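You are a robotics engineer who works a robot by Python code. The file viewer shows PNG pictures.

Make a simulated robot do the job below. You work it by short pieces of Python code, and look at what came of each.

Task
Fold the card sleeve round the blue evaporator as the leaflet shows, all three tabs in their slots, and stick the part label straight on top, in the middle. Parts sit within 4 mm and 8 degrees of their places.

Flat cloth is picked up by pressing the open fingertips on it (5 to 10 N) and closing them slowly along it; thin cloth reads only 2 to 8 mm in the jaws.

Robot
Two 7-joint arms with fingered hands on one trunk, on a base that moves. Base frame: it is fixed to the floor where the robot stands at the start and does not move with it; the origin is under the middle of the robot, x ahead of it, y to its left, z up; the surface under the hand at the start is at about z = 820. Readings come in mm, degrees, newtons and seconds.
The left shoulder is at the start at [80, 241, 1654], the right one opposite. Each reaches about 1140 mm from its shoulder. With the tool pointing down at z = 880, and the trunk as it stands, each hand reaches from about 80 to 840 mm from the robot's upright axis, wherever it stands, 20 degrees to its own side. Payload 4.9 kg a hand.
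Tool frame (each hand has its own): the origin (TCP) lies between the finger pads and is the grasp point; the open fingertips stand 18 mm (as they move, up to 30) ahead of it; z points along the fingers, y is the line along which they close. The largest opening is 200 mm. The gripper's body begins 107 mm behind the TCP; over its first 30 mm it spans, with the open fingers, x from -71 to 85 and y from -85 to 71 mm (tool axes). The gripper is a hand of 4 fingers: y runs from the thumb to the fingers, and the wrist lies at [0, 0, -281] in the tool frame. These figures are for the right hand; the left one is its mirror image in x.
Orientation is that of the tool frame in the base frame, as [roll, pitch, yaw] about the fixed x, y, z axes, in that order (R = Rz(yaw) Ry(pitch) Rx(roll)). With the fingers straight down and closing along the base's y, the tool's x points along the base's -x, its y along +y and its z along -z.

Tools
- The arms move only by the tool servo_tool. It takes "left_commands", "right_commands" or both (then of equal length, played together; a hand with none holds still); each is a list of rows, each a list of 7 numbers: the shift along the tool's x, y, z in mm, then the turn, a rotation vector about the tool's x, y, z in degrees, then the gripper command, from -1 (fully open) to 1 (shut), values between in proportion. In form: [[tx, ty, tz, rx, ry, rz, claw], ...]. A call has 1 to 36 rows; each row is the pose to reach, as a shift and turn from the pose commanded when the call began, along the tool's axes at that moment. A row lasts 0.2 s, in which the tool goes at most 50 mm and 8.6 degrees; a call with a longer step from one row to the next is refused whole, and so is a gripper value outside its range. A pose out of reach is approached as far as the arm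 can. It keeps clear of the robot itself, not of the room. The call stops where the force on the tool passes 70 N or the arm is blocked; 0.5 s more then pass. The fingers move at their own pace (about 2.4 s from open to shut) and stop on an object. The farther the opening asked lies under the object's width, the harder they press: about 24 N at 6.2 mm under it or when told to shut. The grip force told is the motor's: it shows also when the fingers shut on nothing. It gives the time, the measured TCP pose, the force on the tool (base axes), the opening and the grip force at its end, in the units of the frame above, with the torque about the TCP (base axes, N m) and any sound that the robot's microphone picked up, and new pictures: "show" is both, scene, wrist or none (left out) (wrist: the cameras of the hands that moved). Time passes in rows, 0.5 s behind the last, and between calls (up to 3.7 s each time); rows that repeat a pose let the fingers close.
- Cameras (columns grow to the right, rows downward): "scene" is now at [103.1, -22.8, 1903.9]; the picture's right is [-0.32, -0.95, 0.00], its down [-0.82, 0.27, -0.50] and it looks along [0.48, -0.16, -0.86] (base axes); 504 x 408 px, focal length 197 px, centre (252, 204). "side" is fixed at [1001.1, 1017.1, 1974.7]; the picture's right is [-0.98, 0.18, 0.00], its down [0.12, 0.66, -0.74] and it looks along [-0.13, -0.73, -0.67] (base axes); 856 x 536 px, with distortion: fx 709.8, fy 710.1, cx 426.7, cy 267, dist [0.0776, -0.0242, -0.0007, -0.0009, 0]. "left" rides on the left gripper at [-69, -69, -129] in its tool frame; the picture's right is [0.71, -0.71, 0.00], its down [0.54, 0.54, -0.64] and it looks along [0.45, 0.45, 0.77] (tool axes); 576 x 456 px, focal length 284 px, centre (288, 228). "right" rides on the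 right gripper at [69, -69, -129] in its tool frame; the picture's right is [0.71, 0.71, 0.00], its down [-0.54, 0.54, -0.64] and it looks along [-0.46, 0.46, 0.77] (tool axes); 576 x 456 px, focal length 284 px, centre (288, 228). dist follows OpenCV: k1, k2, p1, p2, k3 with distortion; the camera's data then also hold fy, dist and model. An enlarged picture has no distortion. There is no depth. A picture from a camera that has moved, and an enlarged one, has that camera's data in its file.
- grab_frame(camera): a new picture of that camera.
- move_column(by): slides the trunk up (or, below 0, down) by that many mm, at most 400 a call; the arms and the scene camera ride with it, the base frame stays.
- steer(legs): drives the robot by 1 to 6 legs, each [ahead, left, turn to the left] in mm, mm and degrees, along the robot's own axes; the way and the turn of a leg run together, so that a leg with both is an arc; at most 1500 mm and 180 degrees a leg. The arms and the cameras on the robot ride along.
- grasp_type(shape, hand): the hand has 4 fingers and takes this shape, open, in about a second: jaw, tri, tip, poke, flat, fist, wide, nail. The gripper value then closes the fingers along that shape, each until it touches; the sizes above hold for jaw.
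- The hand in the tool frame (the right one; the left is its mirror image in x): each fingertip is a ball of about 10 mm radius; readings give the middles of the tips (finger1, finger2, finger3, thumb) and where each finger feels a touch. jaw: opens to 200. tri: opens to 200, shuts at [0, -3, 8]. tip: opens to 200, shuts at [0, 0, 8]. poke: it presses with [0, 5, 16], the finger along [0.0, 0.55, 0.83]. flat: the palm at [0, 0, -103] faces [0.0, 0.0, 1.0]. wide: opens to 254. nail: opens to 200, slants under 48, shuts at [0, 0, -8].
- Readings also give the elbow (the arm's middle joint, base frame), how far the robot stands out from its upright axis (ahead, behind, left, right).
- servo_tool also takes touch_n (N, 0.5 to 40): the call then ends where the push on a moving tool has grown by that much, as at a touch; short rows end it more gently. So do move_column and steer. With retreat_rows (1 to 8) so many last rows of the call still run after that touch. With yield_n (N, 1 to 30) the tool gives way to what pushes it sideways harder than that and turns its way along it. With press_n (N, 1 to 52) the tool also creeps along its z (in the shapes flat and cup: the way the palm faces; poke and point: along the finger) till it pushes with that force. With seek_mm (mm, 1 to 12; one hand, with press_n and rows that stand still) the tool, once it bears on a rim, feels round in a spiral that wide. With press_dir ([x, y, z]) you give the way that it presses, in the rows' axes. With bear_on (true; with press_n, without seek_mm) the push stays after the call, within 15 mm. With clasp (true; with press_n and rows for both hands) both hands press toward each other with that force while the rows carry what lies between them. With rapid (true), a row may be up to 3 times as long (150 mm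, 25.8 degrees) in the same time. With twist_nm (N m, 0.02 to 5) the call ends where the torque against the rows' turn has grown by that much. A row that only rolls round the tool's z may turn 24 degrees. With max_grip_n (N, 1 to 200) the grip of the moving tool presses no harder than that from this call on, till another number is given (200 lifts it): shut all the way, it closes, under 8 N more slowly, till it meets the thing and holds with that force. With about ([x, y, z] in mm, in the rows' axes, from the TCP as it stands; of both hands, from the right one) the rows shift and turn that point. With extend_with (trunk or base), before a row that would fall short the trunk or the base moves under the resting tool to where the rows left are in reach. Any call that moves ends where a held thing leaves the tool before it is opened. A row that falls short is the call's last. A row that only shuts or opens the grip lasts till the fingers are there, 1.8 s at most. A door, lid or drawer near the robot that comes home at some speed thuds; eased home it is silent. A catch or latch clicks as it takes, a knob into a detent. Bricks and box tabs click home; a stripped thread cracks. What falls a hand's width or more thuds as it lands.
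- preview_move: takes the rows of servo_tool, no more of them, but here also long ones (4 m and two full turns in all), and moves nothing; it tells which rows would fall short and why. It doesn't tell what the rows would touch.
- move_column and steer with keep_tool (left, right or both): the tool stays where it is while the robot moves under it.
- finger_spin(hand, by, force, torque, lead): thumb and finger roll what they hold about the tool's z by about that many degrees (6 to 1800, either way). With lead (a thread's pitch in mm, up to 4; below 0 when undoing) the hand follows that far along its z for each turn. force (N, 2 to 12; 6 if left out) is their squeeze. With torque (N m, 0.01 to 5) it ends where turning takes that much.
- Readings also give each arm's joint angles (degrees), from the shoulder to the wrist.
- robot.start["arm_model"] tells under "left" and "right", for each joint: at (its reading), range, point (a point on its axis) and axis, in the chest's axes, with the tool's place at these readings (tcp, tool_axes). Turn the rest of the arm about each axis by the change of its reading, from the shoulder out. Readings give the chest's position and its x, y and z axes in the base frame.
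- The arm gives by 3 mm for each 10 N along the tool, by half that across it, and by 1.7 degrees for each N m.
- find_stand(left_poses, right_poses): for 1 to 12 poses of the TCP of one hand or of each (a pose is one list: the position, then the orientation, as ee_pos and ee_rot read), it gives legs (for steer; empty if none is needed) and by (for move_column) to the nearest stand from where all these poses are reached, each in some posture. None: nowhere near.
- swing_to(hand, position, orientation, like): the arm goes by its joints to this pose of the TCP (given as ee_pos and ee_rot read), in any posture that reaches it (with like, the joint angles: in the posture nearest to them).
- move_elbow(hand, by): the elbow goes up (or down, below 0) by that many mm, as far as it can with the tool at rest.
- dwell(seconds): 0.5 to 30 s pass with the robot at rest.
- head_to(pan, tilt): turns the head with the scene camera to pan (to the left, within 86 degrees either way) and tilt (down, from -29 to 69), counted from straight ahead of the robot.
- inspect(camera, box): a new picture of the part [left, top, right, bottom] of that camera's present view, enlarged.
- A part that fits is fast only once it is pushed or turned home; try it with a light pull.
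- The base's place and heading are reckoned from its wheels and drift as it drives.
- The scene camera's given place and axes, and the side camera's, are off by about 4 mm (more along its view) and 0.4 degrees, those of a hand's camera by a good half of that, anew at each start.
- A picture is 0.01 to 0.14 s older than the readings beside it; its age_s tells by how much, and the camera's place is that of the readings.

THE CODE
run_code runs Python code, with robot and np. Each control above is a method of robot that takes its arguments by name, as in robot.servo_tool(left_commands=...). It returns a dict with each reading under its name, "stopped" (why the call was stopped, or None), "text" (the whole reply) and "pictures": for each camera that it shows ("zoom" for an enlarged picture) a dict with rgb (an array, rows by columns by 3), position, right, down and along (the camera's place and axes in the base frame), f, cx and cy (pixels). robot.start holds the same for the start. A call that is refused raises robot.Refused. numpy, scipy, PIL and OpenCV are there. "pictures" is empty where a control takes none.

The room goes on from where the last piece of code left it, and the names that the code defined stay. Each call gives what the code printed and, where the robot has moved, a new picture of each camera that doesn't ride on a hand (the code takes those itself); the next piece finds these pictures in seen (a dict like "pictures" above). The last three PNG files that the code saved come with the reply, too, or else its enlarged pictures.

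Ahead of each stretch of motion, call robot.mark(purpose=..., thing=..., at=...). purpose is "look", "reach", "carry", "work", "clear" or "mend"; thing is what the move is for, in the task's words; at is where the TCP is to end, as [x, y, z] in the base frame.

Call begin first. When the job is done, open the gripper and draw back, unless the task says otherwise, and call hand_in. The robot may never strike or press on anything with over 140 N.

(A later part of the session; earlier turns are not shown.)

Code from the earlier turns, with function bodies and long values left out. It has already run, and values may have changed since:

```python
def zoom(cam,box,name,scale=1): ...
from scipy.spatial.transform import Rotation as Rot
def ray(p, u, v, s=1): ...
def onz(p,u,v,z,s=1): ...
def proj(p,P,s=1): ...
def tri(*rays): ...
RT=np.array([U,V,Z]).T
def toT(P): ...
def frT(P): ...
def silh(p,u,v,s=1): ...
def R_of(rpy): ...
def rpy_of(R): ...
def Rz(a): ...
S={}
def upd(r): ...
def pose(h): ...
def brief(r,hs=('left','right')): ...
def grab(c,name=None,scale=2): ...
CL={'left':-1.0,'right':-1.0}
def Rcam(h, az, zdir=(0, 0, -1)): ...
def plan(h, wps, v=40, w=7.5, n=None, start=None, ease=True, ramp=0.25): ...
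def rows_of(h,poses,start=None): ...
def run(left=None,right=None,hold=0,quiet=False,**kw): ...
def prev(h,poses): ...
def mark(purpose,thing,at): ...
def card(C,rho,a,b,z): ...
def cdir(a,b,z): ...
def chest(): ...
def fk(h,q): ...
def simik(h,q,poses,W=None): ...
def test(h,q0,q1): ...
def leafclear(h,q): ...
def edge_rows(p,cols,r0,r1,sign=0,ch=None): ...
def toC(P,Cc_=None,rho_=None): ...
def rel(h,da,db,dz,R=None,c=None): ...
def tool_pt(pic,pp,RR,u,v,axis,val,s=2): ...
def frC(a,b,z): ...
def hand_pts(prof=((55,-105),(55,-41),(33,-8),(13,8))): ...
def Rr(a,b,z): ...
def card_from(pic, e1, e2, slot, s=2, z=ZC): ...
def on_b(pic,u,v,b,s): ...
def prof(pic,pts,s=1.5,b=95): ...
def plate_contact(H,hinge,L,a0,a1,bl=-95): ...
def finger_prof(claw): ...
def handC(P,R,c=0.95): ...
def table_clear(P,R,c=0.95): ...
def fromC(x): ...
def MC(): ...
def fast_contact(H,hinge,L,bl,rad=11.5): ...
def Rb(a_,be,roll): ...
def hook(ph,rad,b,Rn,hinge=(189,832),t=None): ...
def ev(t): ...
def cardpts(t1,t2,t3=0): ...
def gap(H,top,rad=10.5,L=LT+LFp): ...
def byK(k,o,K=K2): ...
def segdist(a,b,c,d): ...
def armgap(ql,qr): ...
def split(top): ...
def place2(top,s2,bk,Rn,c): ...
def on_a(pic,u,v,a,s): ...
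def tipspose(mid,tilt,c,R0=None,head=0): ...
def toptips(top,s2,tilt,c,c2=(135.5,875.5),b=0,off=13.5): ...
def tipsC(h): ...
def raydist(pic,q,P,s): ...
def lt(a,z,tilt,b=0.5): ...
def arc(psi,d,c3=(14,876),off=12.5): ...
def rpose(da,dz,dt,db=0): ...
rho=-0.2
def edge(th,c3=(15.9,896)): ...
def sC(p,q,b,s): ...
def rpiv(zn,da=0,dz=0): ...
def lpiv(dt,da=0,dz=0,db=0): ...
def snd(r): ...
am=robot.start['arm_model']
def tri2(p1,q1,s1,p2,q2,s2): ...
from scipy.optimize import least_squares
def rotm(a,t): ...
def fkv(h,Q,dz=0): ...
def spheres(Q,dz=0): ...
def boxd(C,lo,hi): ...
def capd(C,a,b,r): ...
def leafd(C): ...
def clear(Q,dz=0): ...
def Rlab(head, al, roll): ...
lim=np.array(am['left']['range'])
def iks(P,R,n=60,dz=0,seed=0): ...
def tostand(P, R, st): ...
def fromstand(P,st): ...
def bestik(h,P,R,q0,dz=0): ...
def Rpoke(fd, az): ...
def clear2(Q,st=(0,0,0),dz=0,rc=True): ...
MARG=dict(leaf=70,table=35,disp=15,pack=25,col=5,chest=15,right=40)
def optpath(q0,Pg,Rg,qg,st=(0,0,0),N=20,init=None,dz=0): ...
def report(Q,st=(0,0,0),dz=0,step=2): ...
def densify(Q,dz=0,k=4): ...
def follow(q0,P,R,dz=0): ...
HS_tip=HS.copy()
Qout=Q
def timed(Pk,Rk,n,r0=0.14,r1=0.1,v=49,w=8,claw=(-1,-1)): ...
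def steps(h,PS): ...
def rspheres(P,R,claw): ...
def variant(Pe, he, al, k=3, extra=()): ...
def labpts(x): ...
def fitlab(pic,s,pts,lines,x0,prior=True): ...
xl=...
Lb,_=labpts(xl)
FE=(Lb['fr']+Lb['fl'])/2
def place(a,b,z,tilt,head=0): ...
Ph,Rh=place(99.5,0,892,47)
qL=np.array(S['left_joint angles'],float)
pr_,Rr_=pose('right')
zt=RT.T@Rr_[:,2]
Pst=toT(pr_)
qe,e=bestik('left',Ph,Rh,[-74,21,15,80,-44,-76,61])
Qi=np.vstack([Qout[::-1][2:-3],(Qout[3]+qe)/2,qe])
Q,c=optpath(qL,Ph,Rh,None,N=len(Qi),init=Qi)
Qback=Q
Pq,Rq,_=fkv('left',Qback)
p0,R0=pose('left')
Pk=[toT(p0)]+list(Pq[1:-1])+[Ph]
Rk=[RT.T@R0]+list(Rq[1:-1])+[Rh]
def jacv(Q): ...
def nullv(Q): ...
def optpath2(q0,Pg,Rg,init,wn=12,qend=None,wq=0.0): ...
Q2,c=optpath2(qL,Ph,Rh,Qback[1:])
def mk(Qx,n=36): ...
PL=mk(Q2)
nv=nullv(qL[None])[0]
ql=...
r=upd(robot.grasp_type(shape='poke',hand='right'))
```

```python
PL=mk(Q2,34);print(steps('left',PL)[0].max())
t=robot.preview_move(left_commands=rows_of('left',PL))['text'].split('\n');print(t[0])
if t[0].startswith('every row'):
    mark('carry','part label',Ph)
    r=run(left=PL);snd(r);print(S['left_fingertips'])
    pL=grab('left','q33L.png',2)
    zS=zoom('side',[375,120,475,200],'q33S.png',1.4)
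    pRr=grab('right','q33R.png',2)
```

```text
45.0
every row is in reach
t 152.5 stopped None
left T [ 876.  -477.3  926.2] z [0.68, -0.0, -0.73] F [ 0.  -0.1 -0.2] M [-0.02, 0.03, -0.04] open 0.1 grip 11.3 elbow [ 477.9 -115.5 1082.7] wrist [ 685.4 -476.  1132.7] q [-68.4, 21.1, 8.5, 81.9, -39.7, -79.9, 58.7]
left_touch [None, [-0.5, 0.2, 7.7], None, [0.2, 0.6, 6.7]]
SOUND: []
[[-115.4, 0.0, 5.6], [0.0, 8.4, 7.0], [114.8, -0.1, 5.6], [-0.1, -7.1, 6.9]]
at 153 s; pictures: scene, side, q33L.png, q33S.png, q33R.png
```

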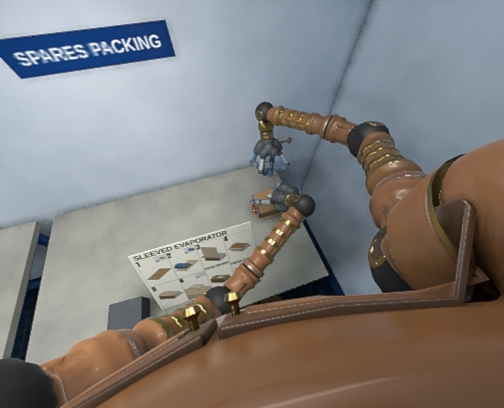

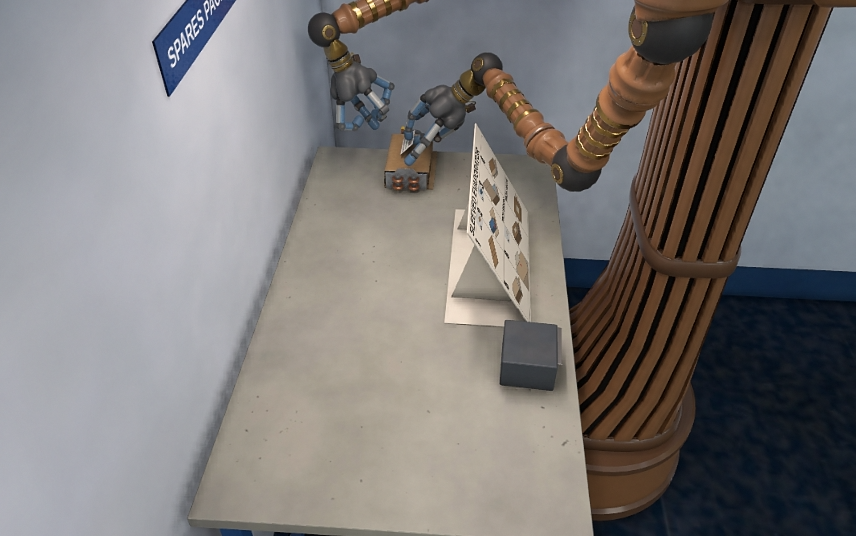

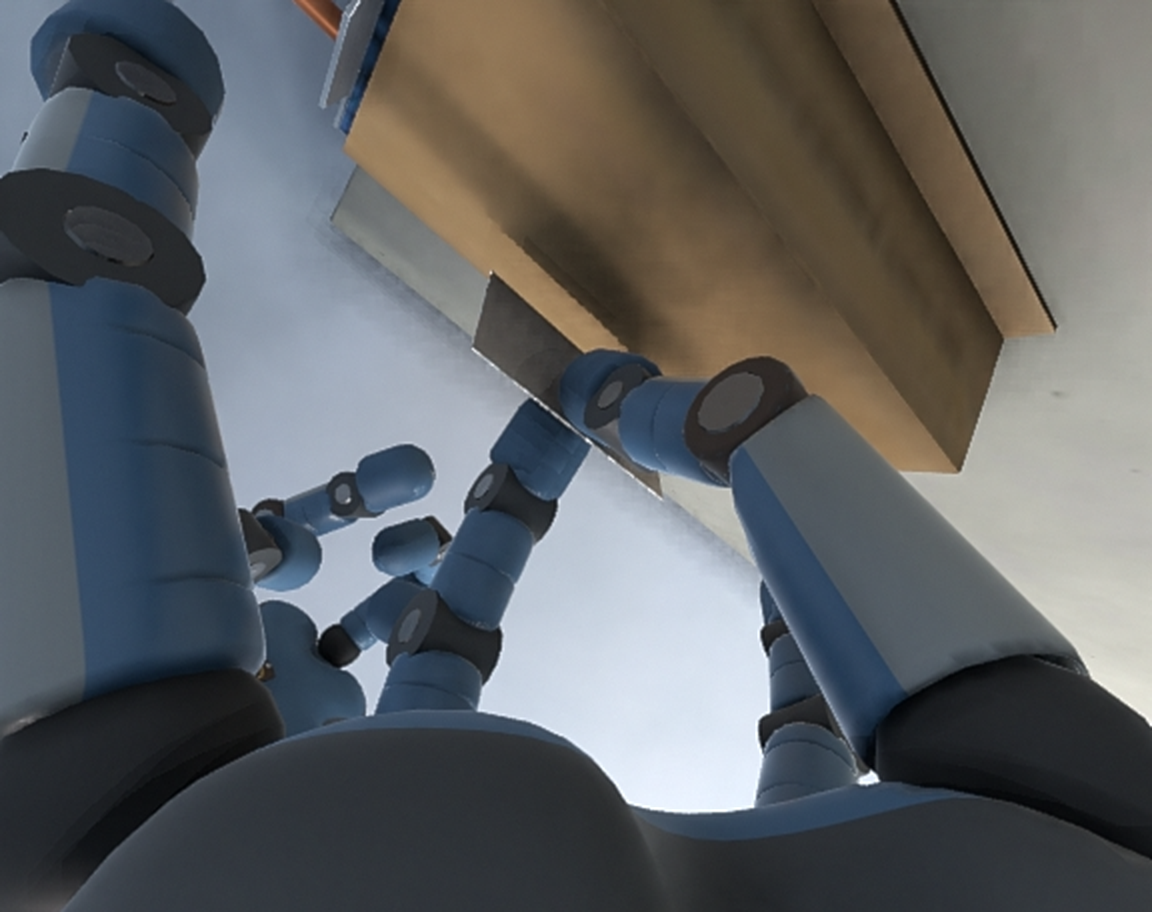

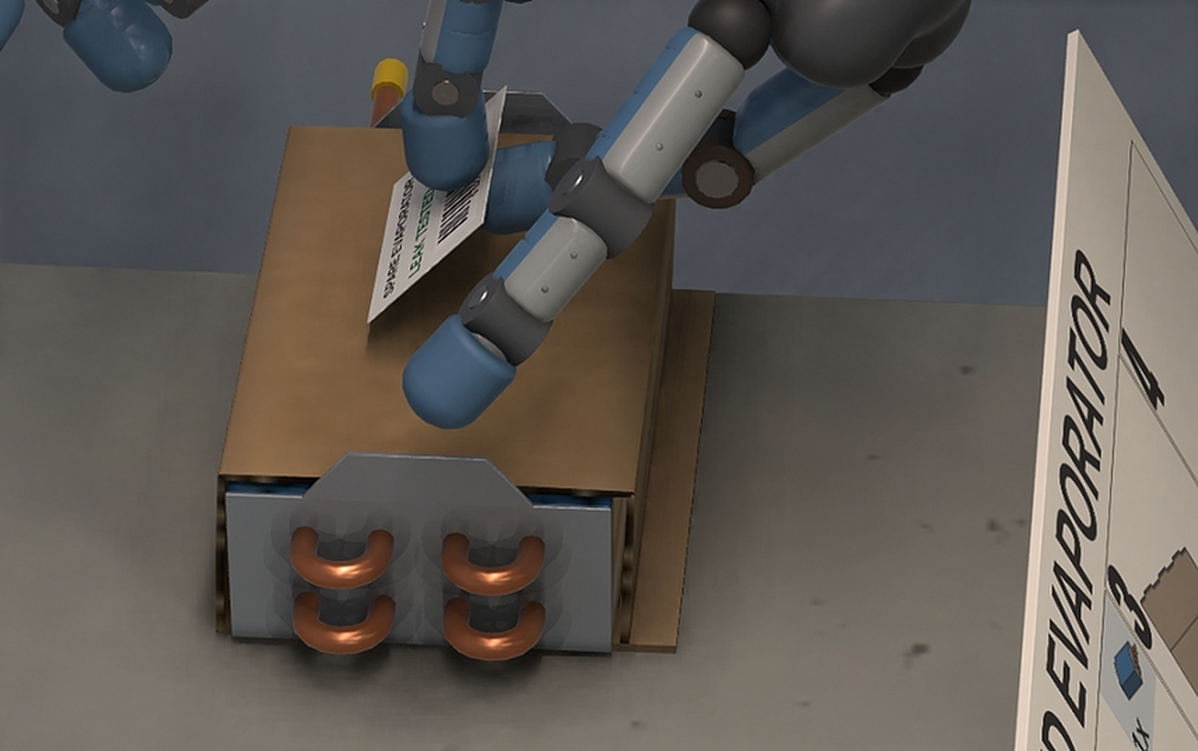

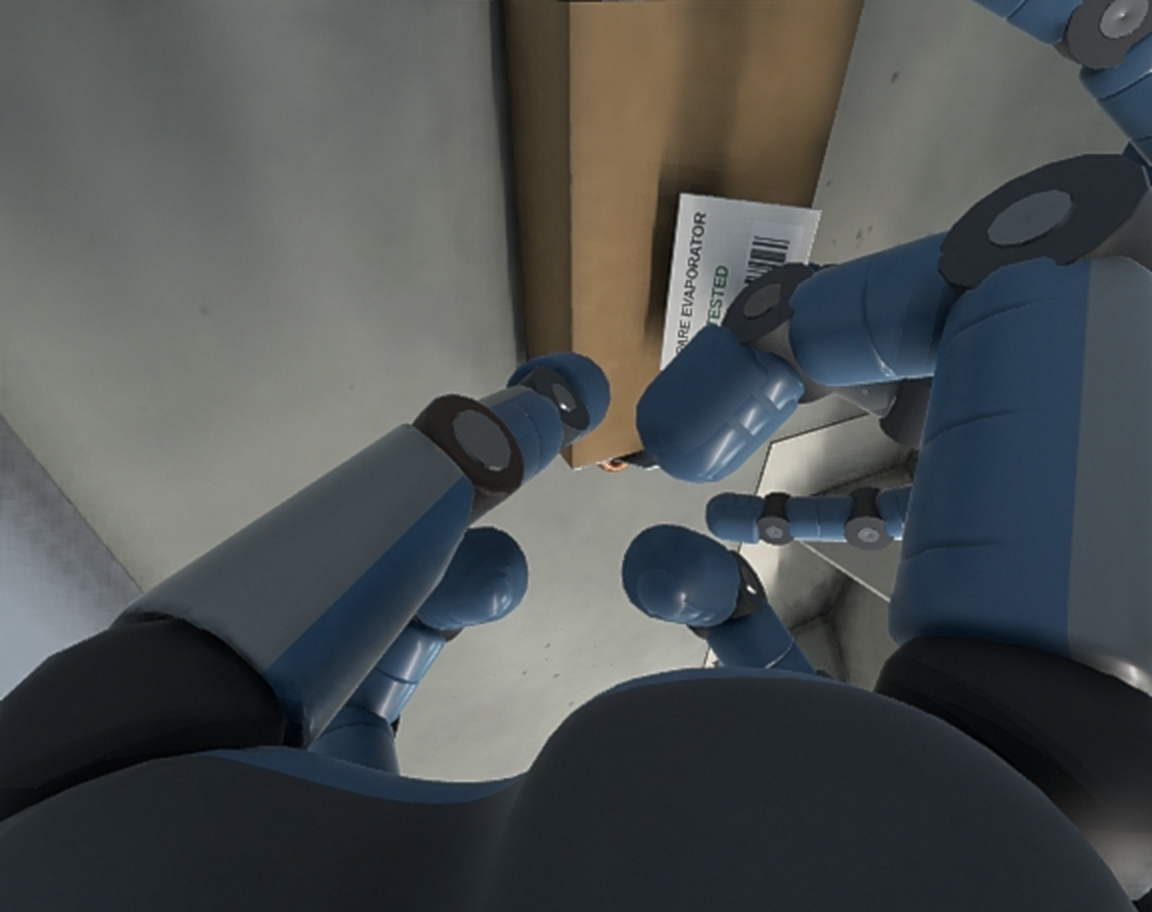

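```python
zLa=zoom('left',[150,0,350,260],'q34La.png',2)
zLb=zoom('left',[380,80,560,250],'q34Lb.png',1.6)
zRa=zoom('right',[240,0,440,250],'q34R.png',2)
```

```text
at 153 s; pictures: q34La.png, q34Lb.png, q34R.png
```

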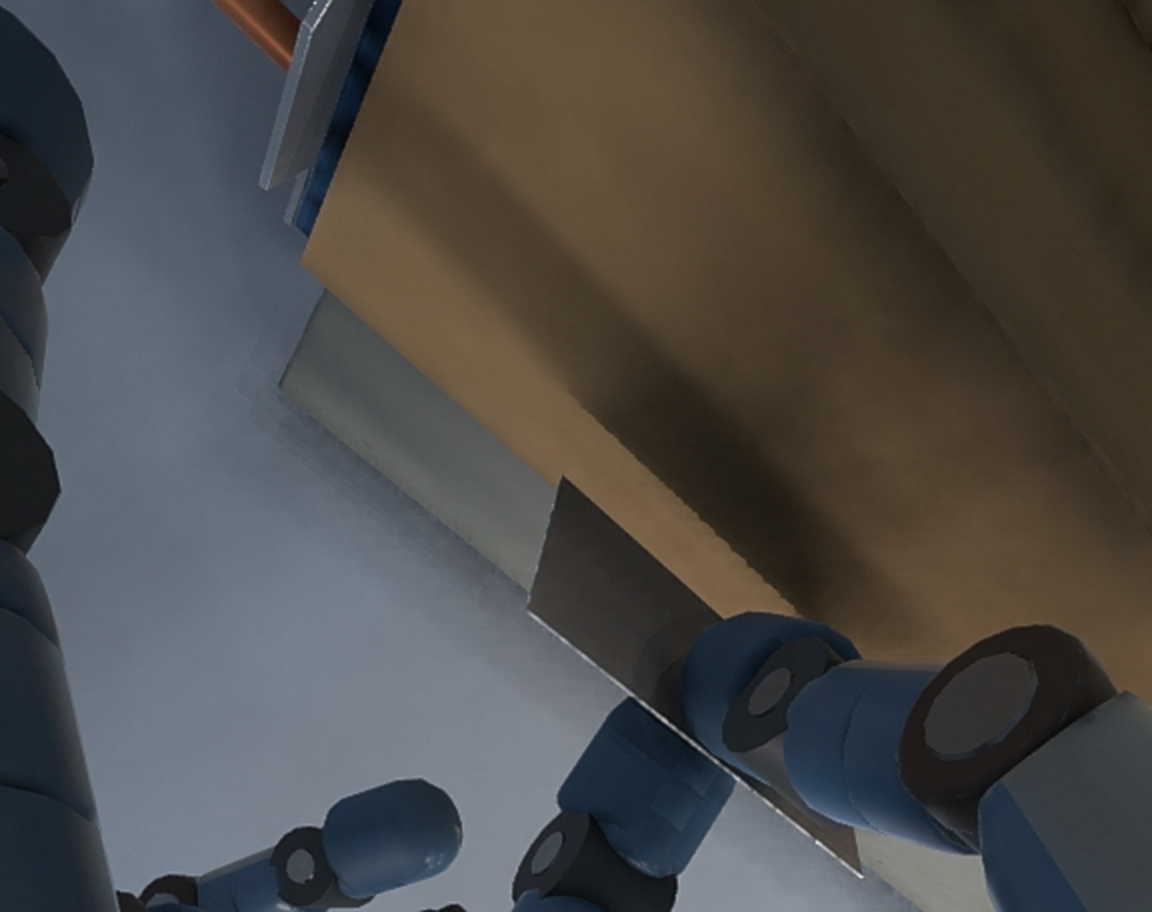

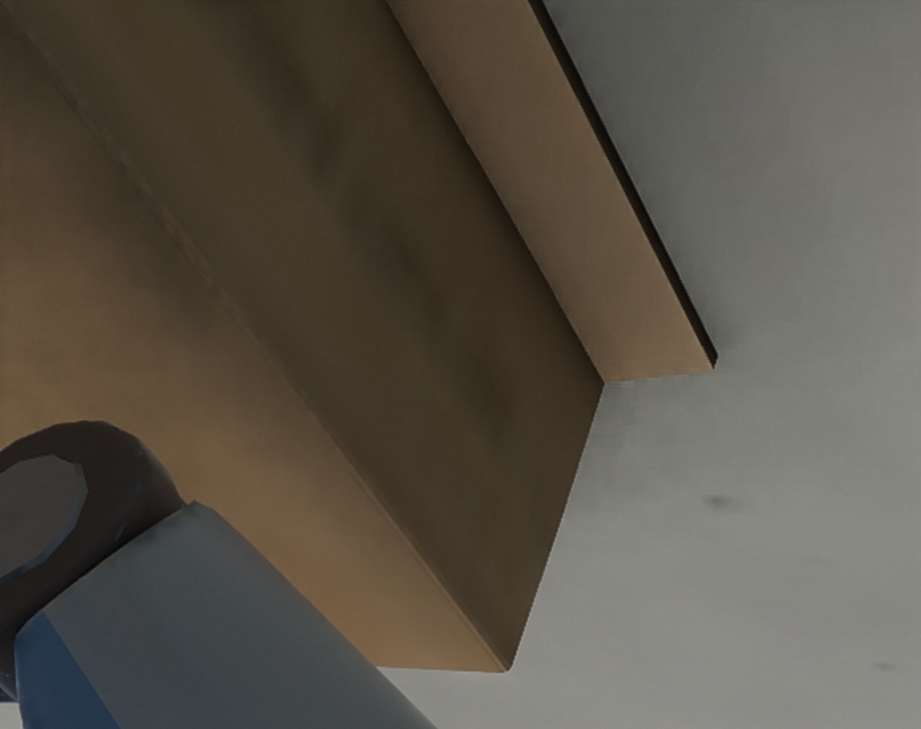

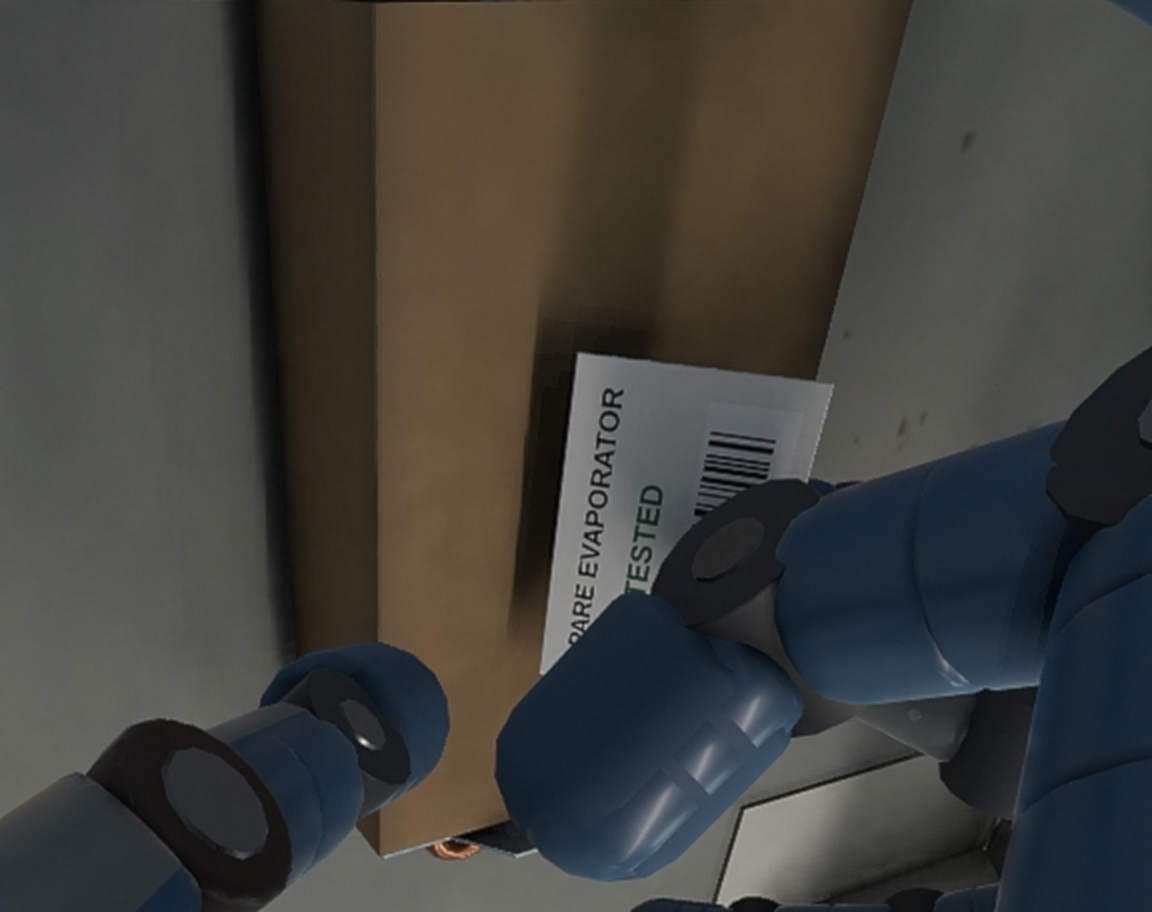

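```python
def bundle(obs,lab0,verbose=True,flat=False):
    # obs: list of (cam, pic, scale, {name:(u,v)}, [((n1,n2),(u,v))]); all in card axes, package fixed in its own frame
    cams=sorted({o[0] for o in obs});sig={'left':(3,0.4),'right':(4,0.4),'side':(12,0.6),'scene':(8,0.6)}
    def model(x):
        h,a2,a3,zt,af,lw,lh=x[:7];G=Rot.from_euler('ZYX',x[10:13],degrees=True).as_matrix();m=x[7:10]
        return dict(TBR=[a2,-h,zt],TBL=[a2,h,zt],TFR=[a3,-h,zt],TFL=[a3,h,zt],SL=[0,h,823],SR=[0,-h,823],FBL=[af,h,823],FBR=[af,-h,823],
          fr=m+G@[0,-lw/2,0],fl=m+G@[0,lw/2,0],nr=m+G@[-lh,-lw/2,0],nl=m+G@[-lh,lw/2,0])
    def f(x):
        M=model(x);o=list((x[:7]-[95.7,133.3,12.3,876.5,14.2,76.6,50.5])/[0.6,1,1,0.7,0.7,0.7,0.7])
        if flat: o+=[(x[9]-x[3]-0.3)/0.1,x[11]/0.2,x[12]/0.2]
        for cam,pic,s,pts,lines in obs:
            c=x[13+6*cams.index(cam):][:6];G=Rot.from_rotvec(c[3:],degrees=True).as_matrix();ce=np.array([73,0,870.])
            U={k:proj(pic,fromC(ce+G@(np.array(v,float)-ce)+c[:3]),s) for k,v in M.items()}
            for k,q in pts.items(): o+=list((U[k]-q)/1.5)
            for (k1,k2),q in lines:
                d=U[k2]-U[k1];d/=np.linalg.norm(d);w=np.array(q)-U[k1];o.append((d[0]*w[1]-d[1]*w[0])/1.5)
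        for i,cam in enumerate(cams): o+=list(x[13+6*i:16+6*i]/sig[cam][0])+list(x[16+6*i:19+6*i]/sig[cam][1])
        return np.array(o)
    x0=np.r_[95.7,133.3,12.3,876.5,14.2,76.6,50.5,lab0,np.zeros(6*len(cams))]
    s_=least_squares(f,x0,loss='soft_l1');x=s_.x;sd=np.sqrt(np.diag(np.linalg.inv(s_.jac.T@s_.jac)))
    if verbose:
        print('dims',x[:7],'top centre a',round((x[1]+x[2])/2,1));print('far edge mid',x[7:10],'+-',sd[7:10],'yaw,pitch,roll',x[10:13],'+-',sd[10:13])
        M=model(x);print('label centre',np.mean([M[k] for k in('fr','fl','nr','nl')],0),'height of far edge',round(x[9]-x[3],1))
        for i,cam in enumerate(cams): print(cam,x[13+6*i:19+6*i])
        print('res',np.abs(s_.fun).max().round(1),np.sqrt((s_.fun**2).mean()).round(2))
    return x,cams
obs=[('left',zLa,2,dict(TBR=(302,263),fr=(563,476),nr=(527,607),nl=(862,878)),[(('TBR','TFR'),(403,0)),(('TBR','TBL'),(555,487)),(('TFR','TFL'),(1150,522)),(('fr','fl'),(721,617)),(('nl','fl'),(855,832))]),
('left',zLb,1.6,dict(TFL=(505,672),SL=(714,371),FBL=(604,382)),[(('TFL','TBL'),(378,667)),(('SL','SR'),(529,0)),(('FBL','FBR'),(387,0))]),
('right',zRa,2,dict(TBR=(376,3),TBL=(385,856),fr=(578,352),nr=(833,384)),[(('TFR','TFL'),(912,0)),(('TFR','TFL'),(817,379)),(('nr','nl'),(812,480)),(('fr','fl'),(541,668))]),
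('side',zS,1.4,dict(TBL=(219,474),TFL=(632,491),TBR=(290,126),SL=(678,641),SR=(716,291),fl=(368,322),nl=(484,223),nr=(505,87),fr=(395,183)),[])]
xb,cams=bundle(obs,[96,-2,891,0,45,0])
p,R=pose('left');print('kin far edge',toC(p+R@FE))
xl2,e=fitlab(zLa,2,dict(fr=(563,476),nr=(527,607),nl=(862,878)),[(('fr','fl'),(721,617)),(('nl','fl'),(855,832))],xl);print(xl2,e)
```

```text
dims [ 96.  133.2  12.9 876.6  13.9  76.1  50.1] top centre a 73.1
far edge mid [ 95.4  -1.6 891.6] +- [0.5 0.3 0.5] yaw,pitch,roll [-0.6 46.3 -0.4] +- [0.4 0.4 0.4]
label centre [ 78.1  -1.4 909.7] height of far edge 14.9
left [-2.5 -1.2 -0.8  0.5 -0.1 -0. ]
right [-2.6 -2.  -1.1  0.3 -0.2  0.2]
side [-4.   6.2 -9.8  0.3  0.   0.3]
res 2.3 0.68
kin far edge [ 95.8  -1.8 890.6]
[-0.5 -0.3 -0.8 -1.   0.3  0.2] [ 0.5 -0.3 -0.3  0.2  0.7 -0.3 -0.4  0.7  0.2]
at 153 s; pictures: none, as the robot has not moved
```

```python
def side_b(pic,q,b,s,x=None,cams_=None):
    x=xb if x is None else x;cams_=cams if cams_ is None else cams_
    c=x[13+6*cams_.index('side'):][:6];G=Rot.from_rotvec(c[3:],degrees=True).as_matrix();ce=np.array([73,0,870.])
    o,d=ray(pic,*q,s);A=ce+G.T@(toC(o)-c[:3]-ce);B=ce+G.T@(toC(o+d)-c[:3]-ce);return A+(B-A)*(b-A[1])/(B-A)[1]
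print('thumb PIP',side_b(zS,(718,178),9.5,1.4),'upper DIP',side_b(zS,(446,92),9.5,1.4),'pinch kin',toC(p+R@[0,0.5,7.3]))
print('poke tip',side_b(zS,(122,52),-5,1.4),tipsC('right'))
print(S['right_fingertips'],S['right_opening'])
KT=np.array(S['right_fingertips'][3])
def rpoke(a,b,z,tau,roll=-90):
    Rn=Rb(-np.sin(np.radians(tau)),0,roll);return (toT(fromC([a,b,z])-Rn@KT),Rn,CL['right'])
KP=np.array([0,0.5,7.3]);p0,R0=pose('left');pin0=toC(p0+R0@KP);fe0=xb[7:10]
vec=pin0-(toC(p0+R0@FE));print(vec,np.linalg.norm(vec))
def lpin(d,dt,c=1):
    Rn=Rot.from_rotvec(np.radians(dt)*frT(cdir(0,1,0))).as_matrix()@R0
    return (toT(fromC(pin0+d)-Rn@KP),Rn,c)
D=np.array([3.6,1.6,-15.2])
def flat(be,be0=46.3,L=42): return np.array([-L*(np.cos(np.radians(be))-np.cos(np.radians(be0))),0,L*(np.sin(np.radians(be))-np.sin(np.radians(be0)))])
print(flat(28))
PL=plan('left',[lpin(D,0),lpin(D+flat(37),1),lpin(D+flat(28),2)],n=8)
PR=plan('right',[rpoke(115,0,915,32),rpoke(97,0,892,32)],n=8)
print(robot.preview_move(left_commands=rows_of('left',PL),right_commands=rows_of('right',PR))['text'])
print(simik('right',S['right_joint angles'],PR)[-1])
```

```text
thumb PIP [ -5.9   9.5 928.9] upper DIP [ 73.9   9.5 954.4] pinch kin [ 65.4  -1.8 921.2]
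poke tip [170.8  -5.  955.1] [[ 161.7  -29.3 1005.1]
 [ 162.9   18.8 1005.5]
 [ 206.6   19.7  986.6]
 [ 165.5   -5.2  952.6]]
[[34.4, -0.1, -38.3], [-0.4, 33.2, -39.0], [-34.6, 0.1, -39.3], [0.0, -0.6, 8.3]] 0.0
[-30.4  -0.   30.6] 43.14289621297196
[ -8.1   0.  -10.6]
every row is in reach
left fingertips at the last pose, as now bent (base frame): [[697.0, -793.0, 898.0], [734.0, -683.0, 902.0], [757.0, -570.0, 897.0], [723.0, -680.0, 892.0]]
right fingertips at the last pose, as now bent (base frame): [[761.0, -718.0, 947.0], [773.0, -671.0, 947.0], [813.0, -681.0, 921.0], [762.0, -694.0, 894.0]]
[  41.5   64.  -100.8   68.5   85.4  -98.9 -103.5]
at 153 s; pictures: scene, side
```

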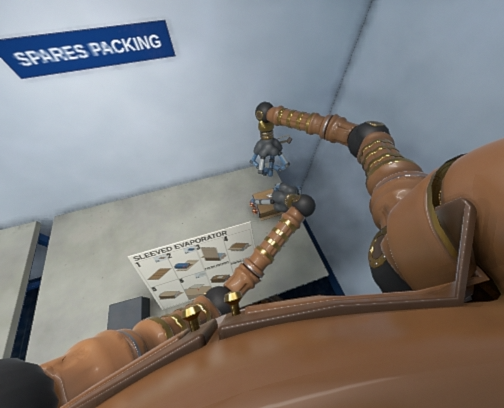

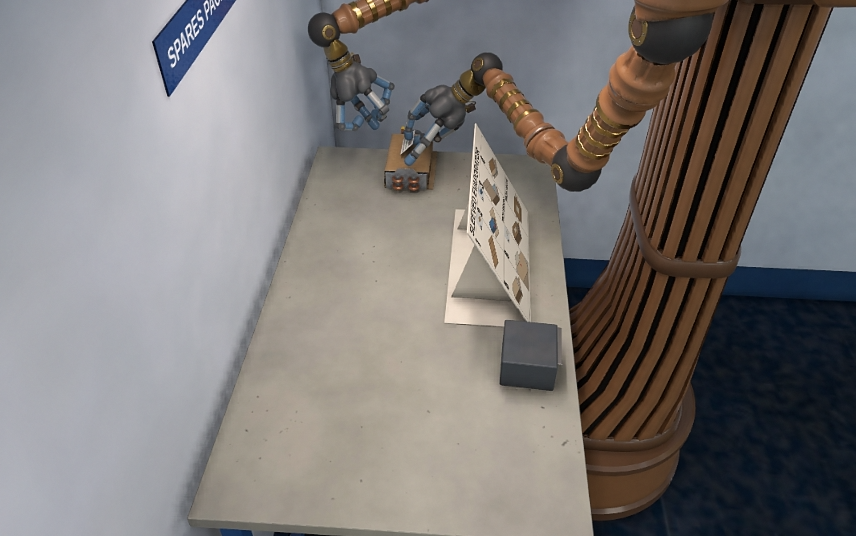

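```python
CL['right']=-1
PL=plan('left',[lpin(D*[1,1,0.55],0),lpin(D,0)],n=7)
PR=plan('right',[rpoke(122,0,922,31)],n=7)
mark('carry','part label',toT(PL[-1][0]))
r=run(left=PL,right=PR,hold=1);snd(r);print(S['left_fingertips'],S['right_fingertips'])
p,R=pose('left');print('kin far edge',toC(p+R@FE),tipsC('right')[3])
zLa=zoom('left',[150,0,350,260],'q35L.png',2)
zS=zoom('side',[375,120,475,200],'q35S.png',1.4)
zRa=zoom('right',[200,0,440,300],'q35R.png',2)
```

```text
t 154.6 stopped None
left T [ 879.7 -476.3  912.6] z [0.68, -0.0, -0.74] F [-0.   0.1  0.6] M [0.0, -0.01, -0.01] open 0.1 grip 12.7 elbow [ 478.8 -114.7 1083. ] wrist [ 689.5 -475.  1119.4] q [-67.9, 21.1, 8.5, 80.0, -39.7, -78.2, 59.6]
right T [ 941.1 -479.8  930.3] z [-0.52, -0.0, -0.86] F [0.1 0.3 0.6] M [-0.01, 0.0, -0.06] open 0.0 grip 0.0 elbow [ 725.4 -652.4 1300. ] wrist [1086.7 -478.9 1170.6] q [41.2, 66.1, -98.4, 69.0, 85.9, -101.0, -103.3]
left_touch [None, [-0.9, 0.8, 7.4], None, [-0.1, -0.1, 6.9]]
SOUND: []
[[-115.4, 0.0, 5.6], [0.0, 8.4, 7.0], [114.8, -0.1, 5.6], [-0.1, -7.1, 6.9]] [[34.4, -0.1, -38.3], [-0.4, 33.2, -39.0], [-34.6, 0.1, -39.3], [0.0, -0.6, 8.3]]
kin far edge [ 99.4  -0.8 876.9] [121.3  -4.5 923. ]
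at 155 s; pictures: scene, side, q35L.png, q35S.png, q35R.png
```

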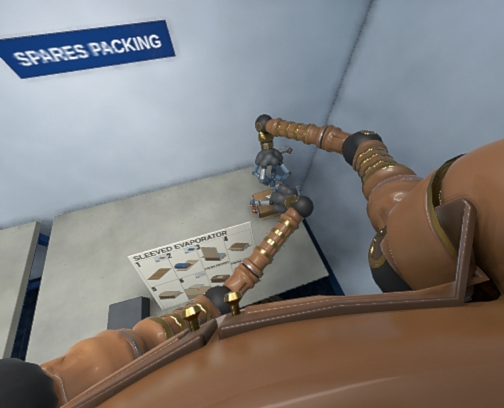

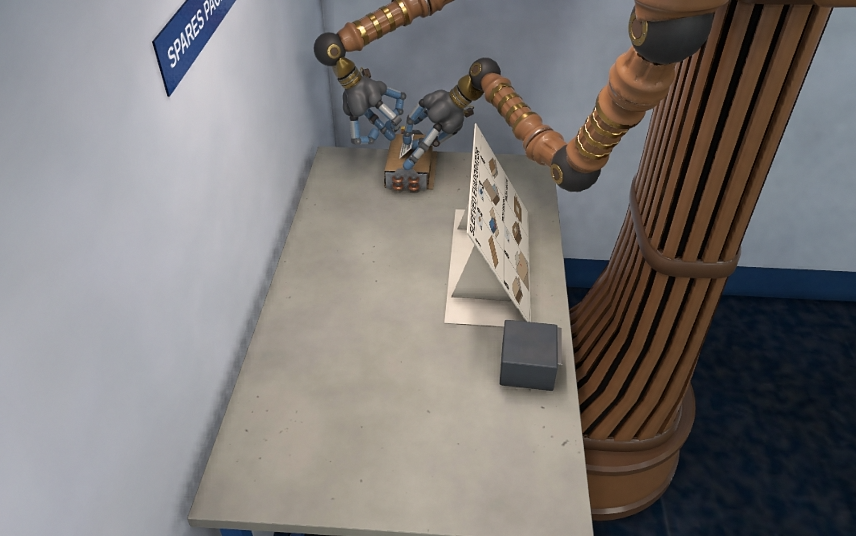

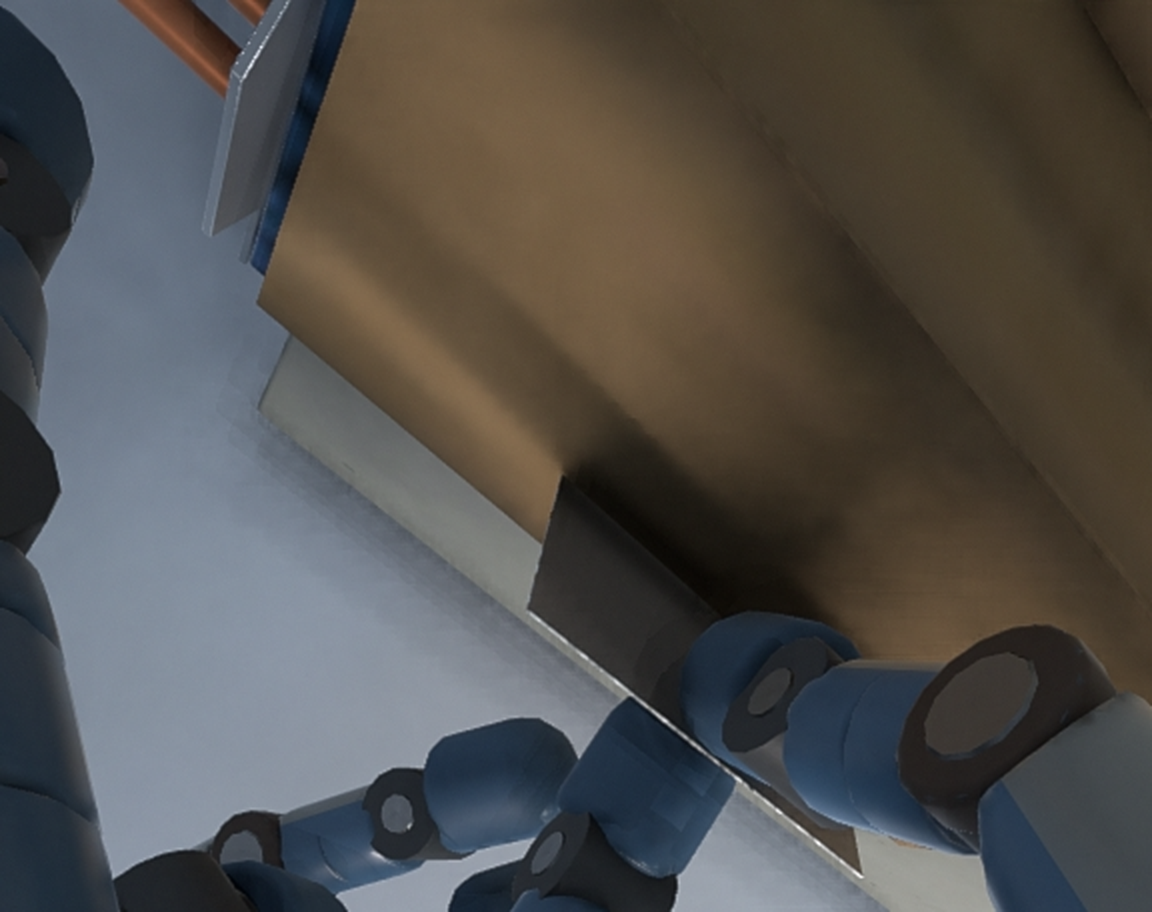

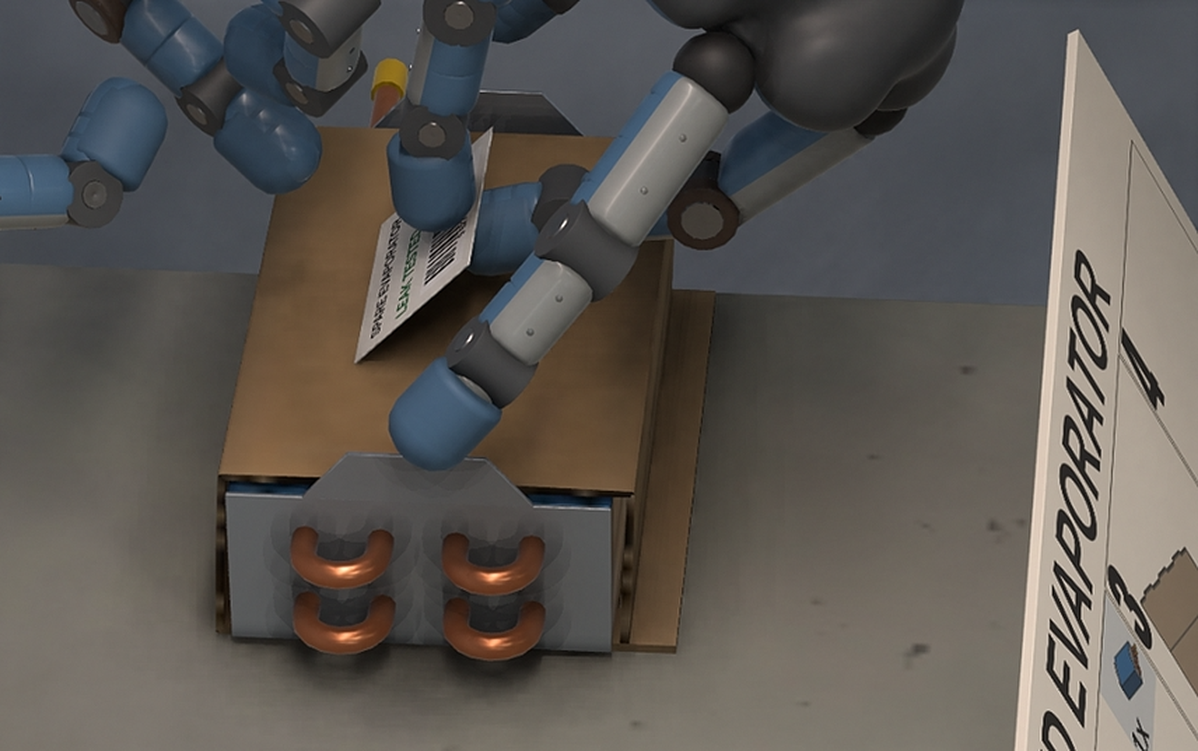

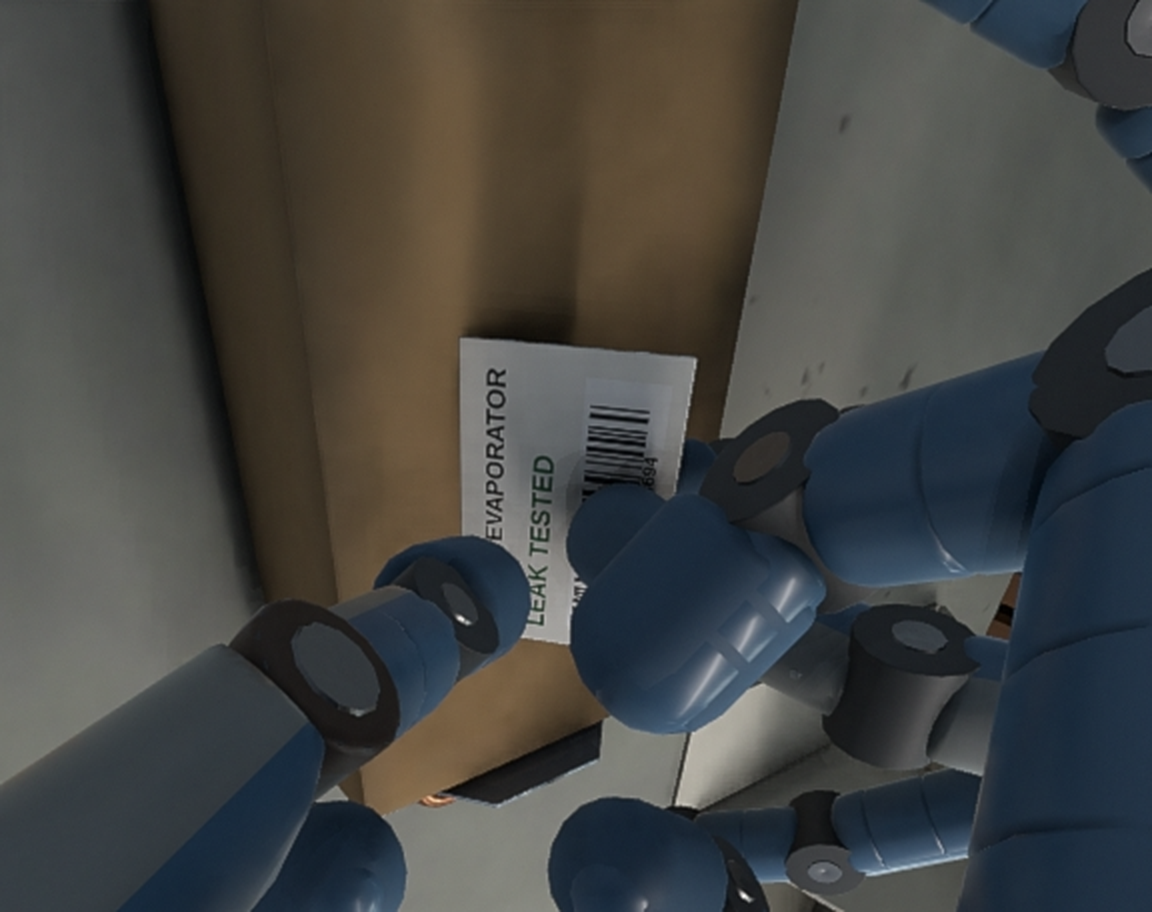

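```python
p0,R0=pose('left');pin0=toC(p0+R0@KP)
D=np.array([0,0.5,-1.3])
PL=plan('left',[lpin(D,0),lpin(D+flat(40),0.5),lpin(D+flat(34),1),lpin(D+flat(28),1.5)],n=7,ramp=0.2)
PR=plan('right',[rpoke(106,0,912,31),rpoke(96.5,0,900,31)],n=7)
mark('carry','part label',toT(PL[-1][0]))
r=run(left=PL,right=PR,hold=2);snd(r);print(S['left_fingertips'],S['right_fingertips'])
p,R=pose('left');print('pinch',toC(p+R@KP),tipsC('right')[3])
zLa=zoom('left',[150,0,350,260],'q36L.png',2)
zS=zoom('side',[375,120,475,200],'q36S.png',1.4)
zRa=zoom('right',[200,0,440,300],'q36R.png',2)
```

```text
t 156.9 stopped None
left T [ 871.7 -476.3  901.4] z [0.67, -0.01, -0.75] F [-0.9 -0.2  1.6] M [-0.05, -0.11, 0.02] open 0.1 grip 12.1 elbow [ 477.4 -111.4 1081.4] wrist [ 684.8 -474.6 1111.2] q [-68.2, 20.6, 8.5, 79.4, -39.1, -78.0, 60.5]
right T [ 917.2 -475.1  907.7] z [-0.51, 0.0, -0.86] F [ 0.1  0.3 -0.8] M [0.02, -0.01, -0.03] open 0.0 grip 0.0 elbow [ 709.8 -663.3 1284.7] wrist [1061.4 -476.3 1148.9] q [43.7, 64.3, -100.5, 72.7, 84.6, -99.0, -101.5]
left_mean force [0.3, 0.18, 1.4]
left_touch [None, [0.5, 1.5, 10.2], None, [0.3, -0.9, 4.8]]
right_mean force [-0.07, -0.03, -0.11]
SOUND: []
[[-115.4, 0.0, 5.6], [0.0, 8.4, 7.0], [114.8, -0.1, 5.6], [-0.3, -6.5, 8.1]] [[34.4, -0.1, -38.3], [-0.4, 33.2, -39.0], [-34.6, 0.1, -39.3], [0.0, -0.6, 8.3]]
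pinch [ 61.   -0.8 896.3] [ 97.4   0.1 900.4]
at 157 s; pictures: scene, side, q36L.png, q36S.png, q36R.png
```

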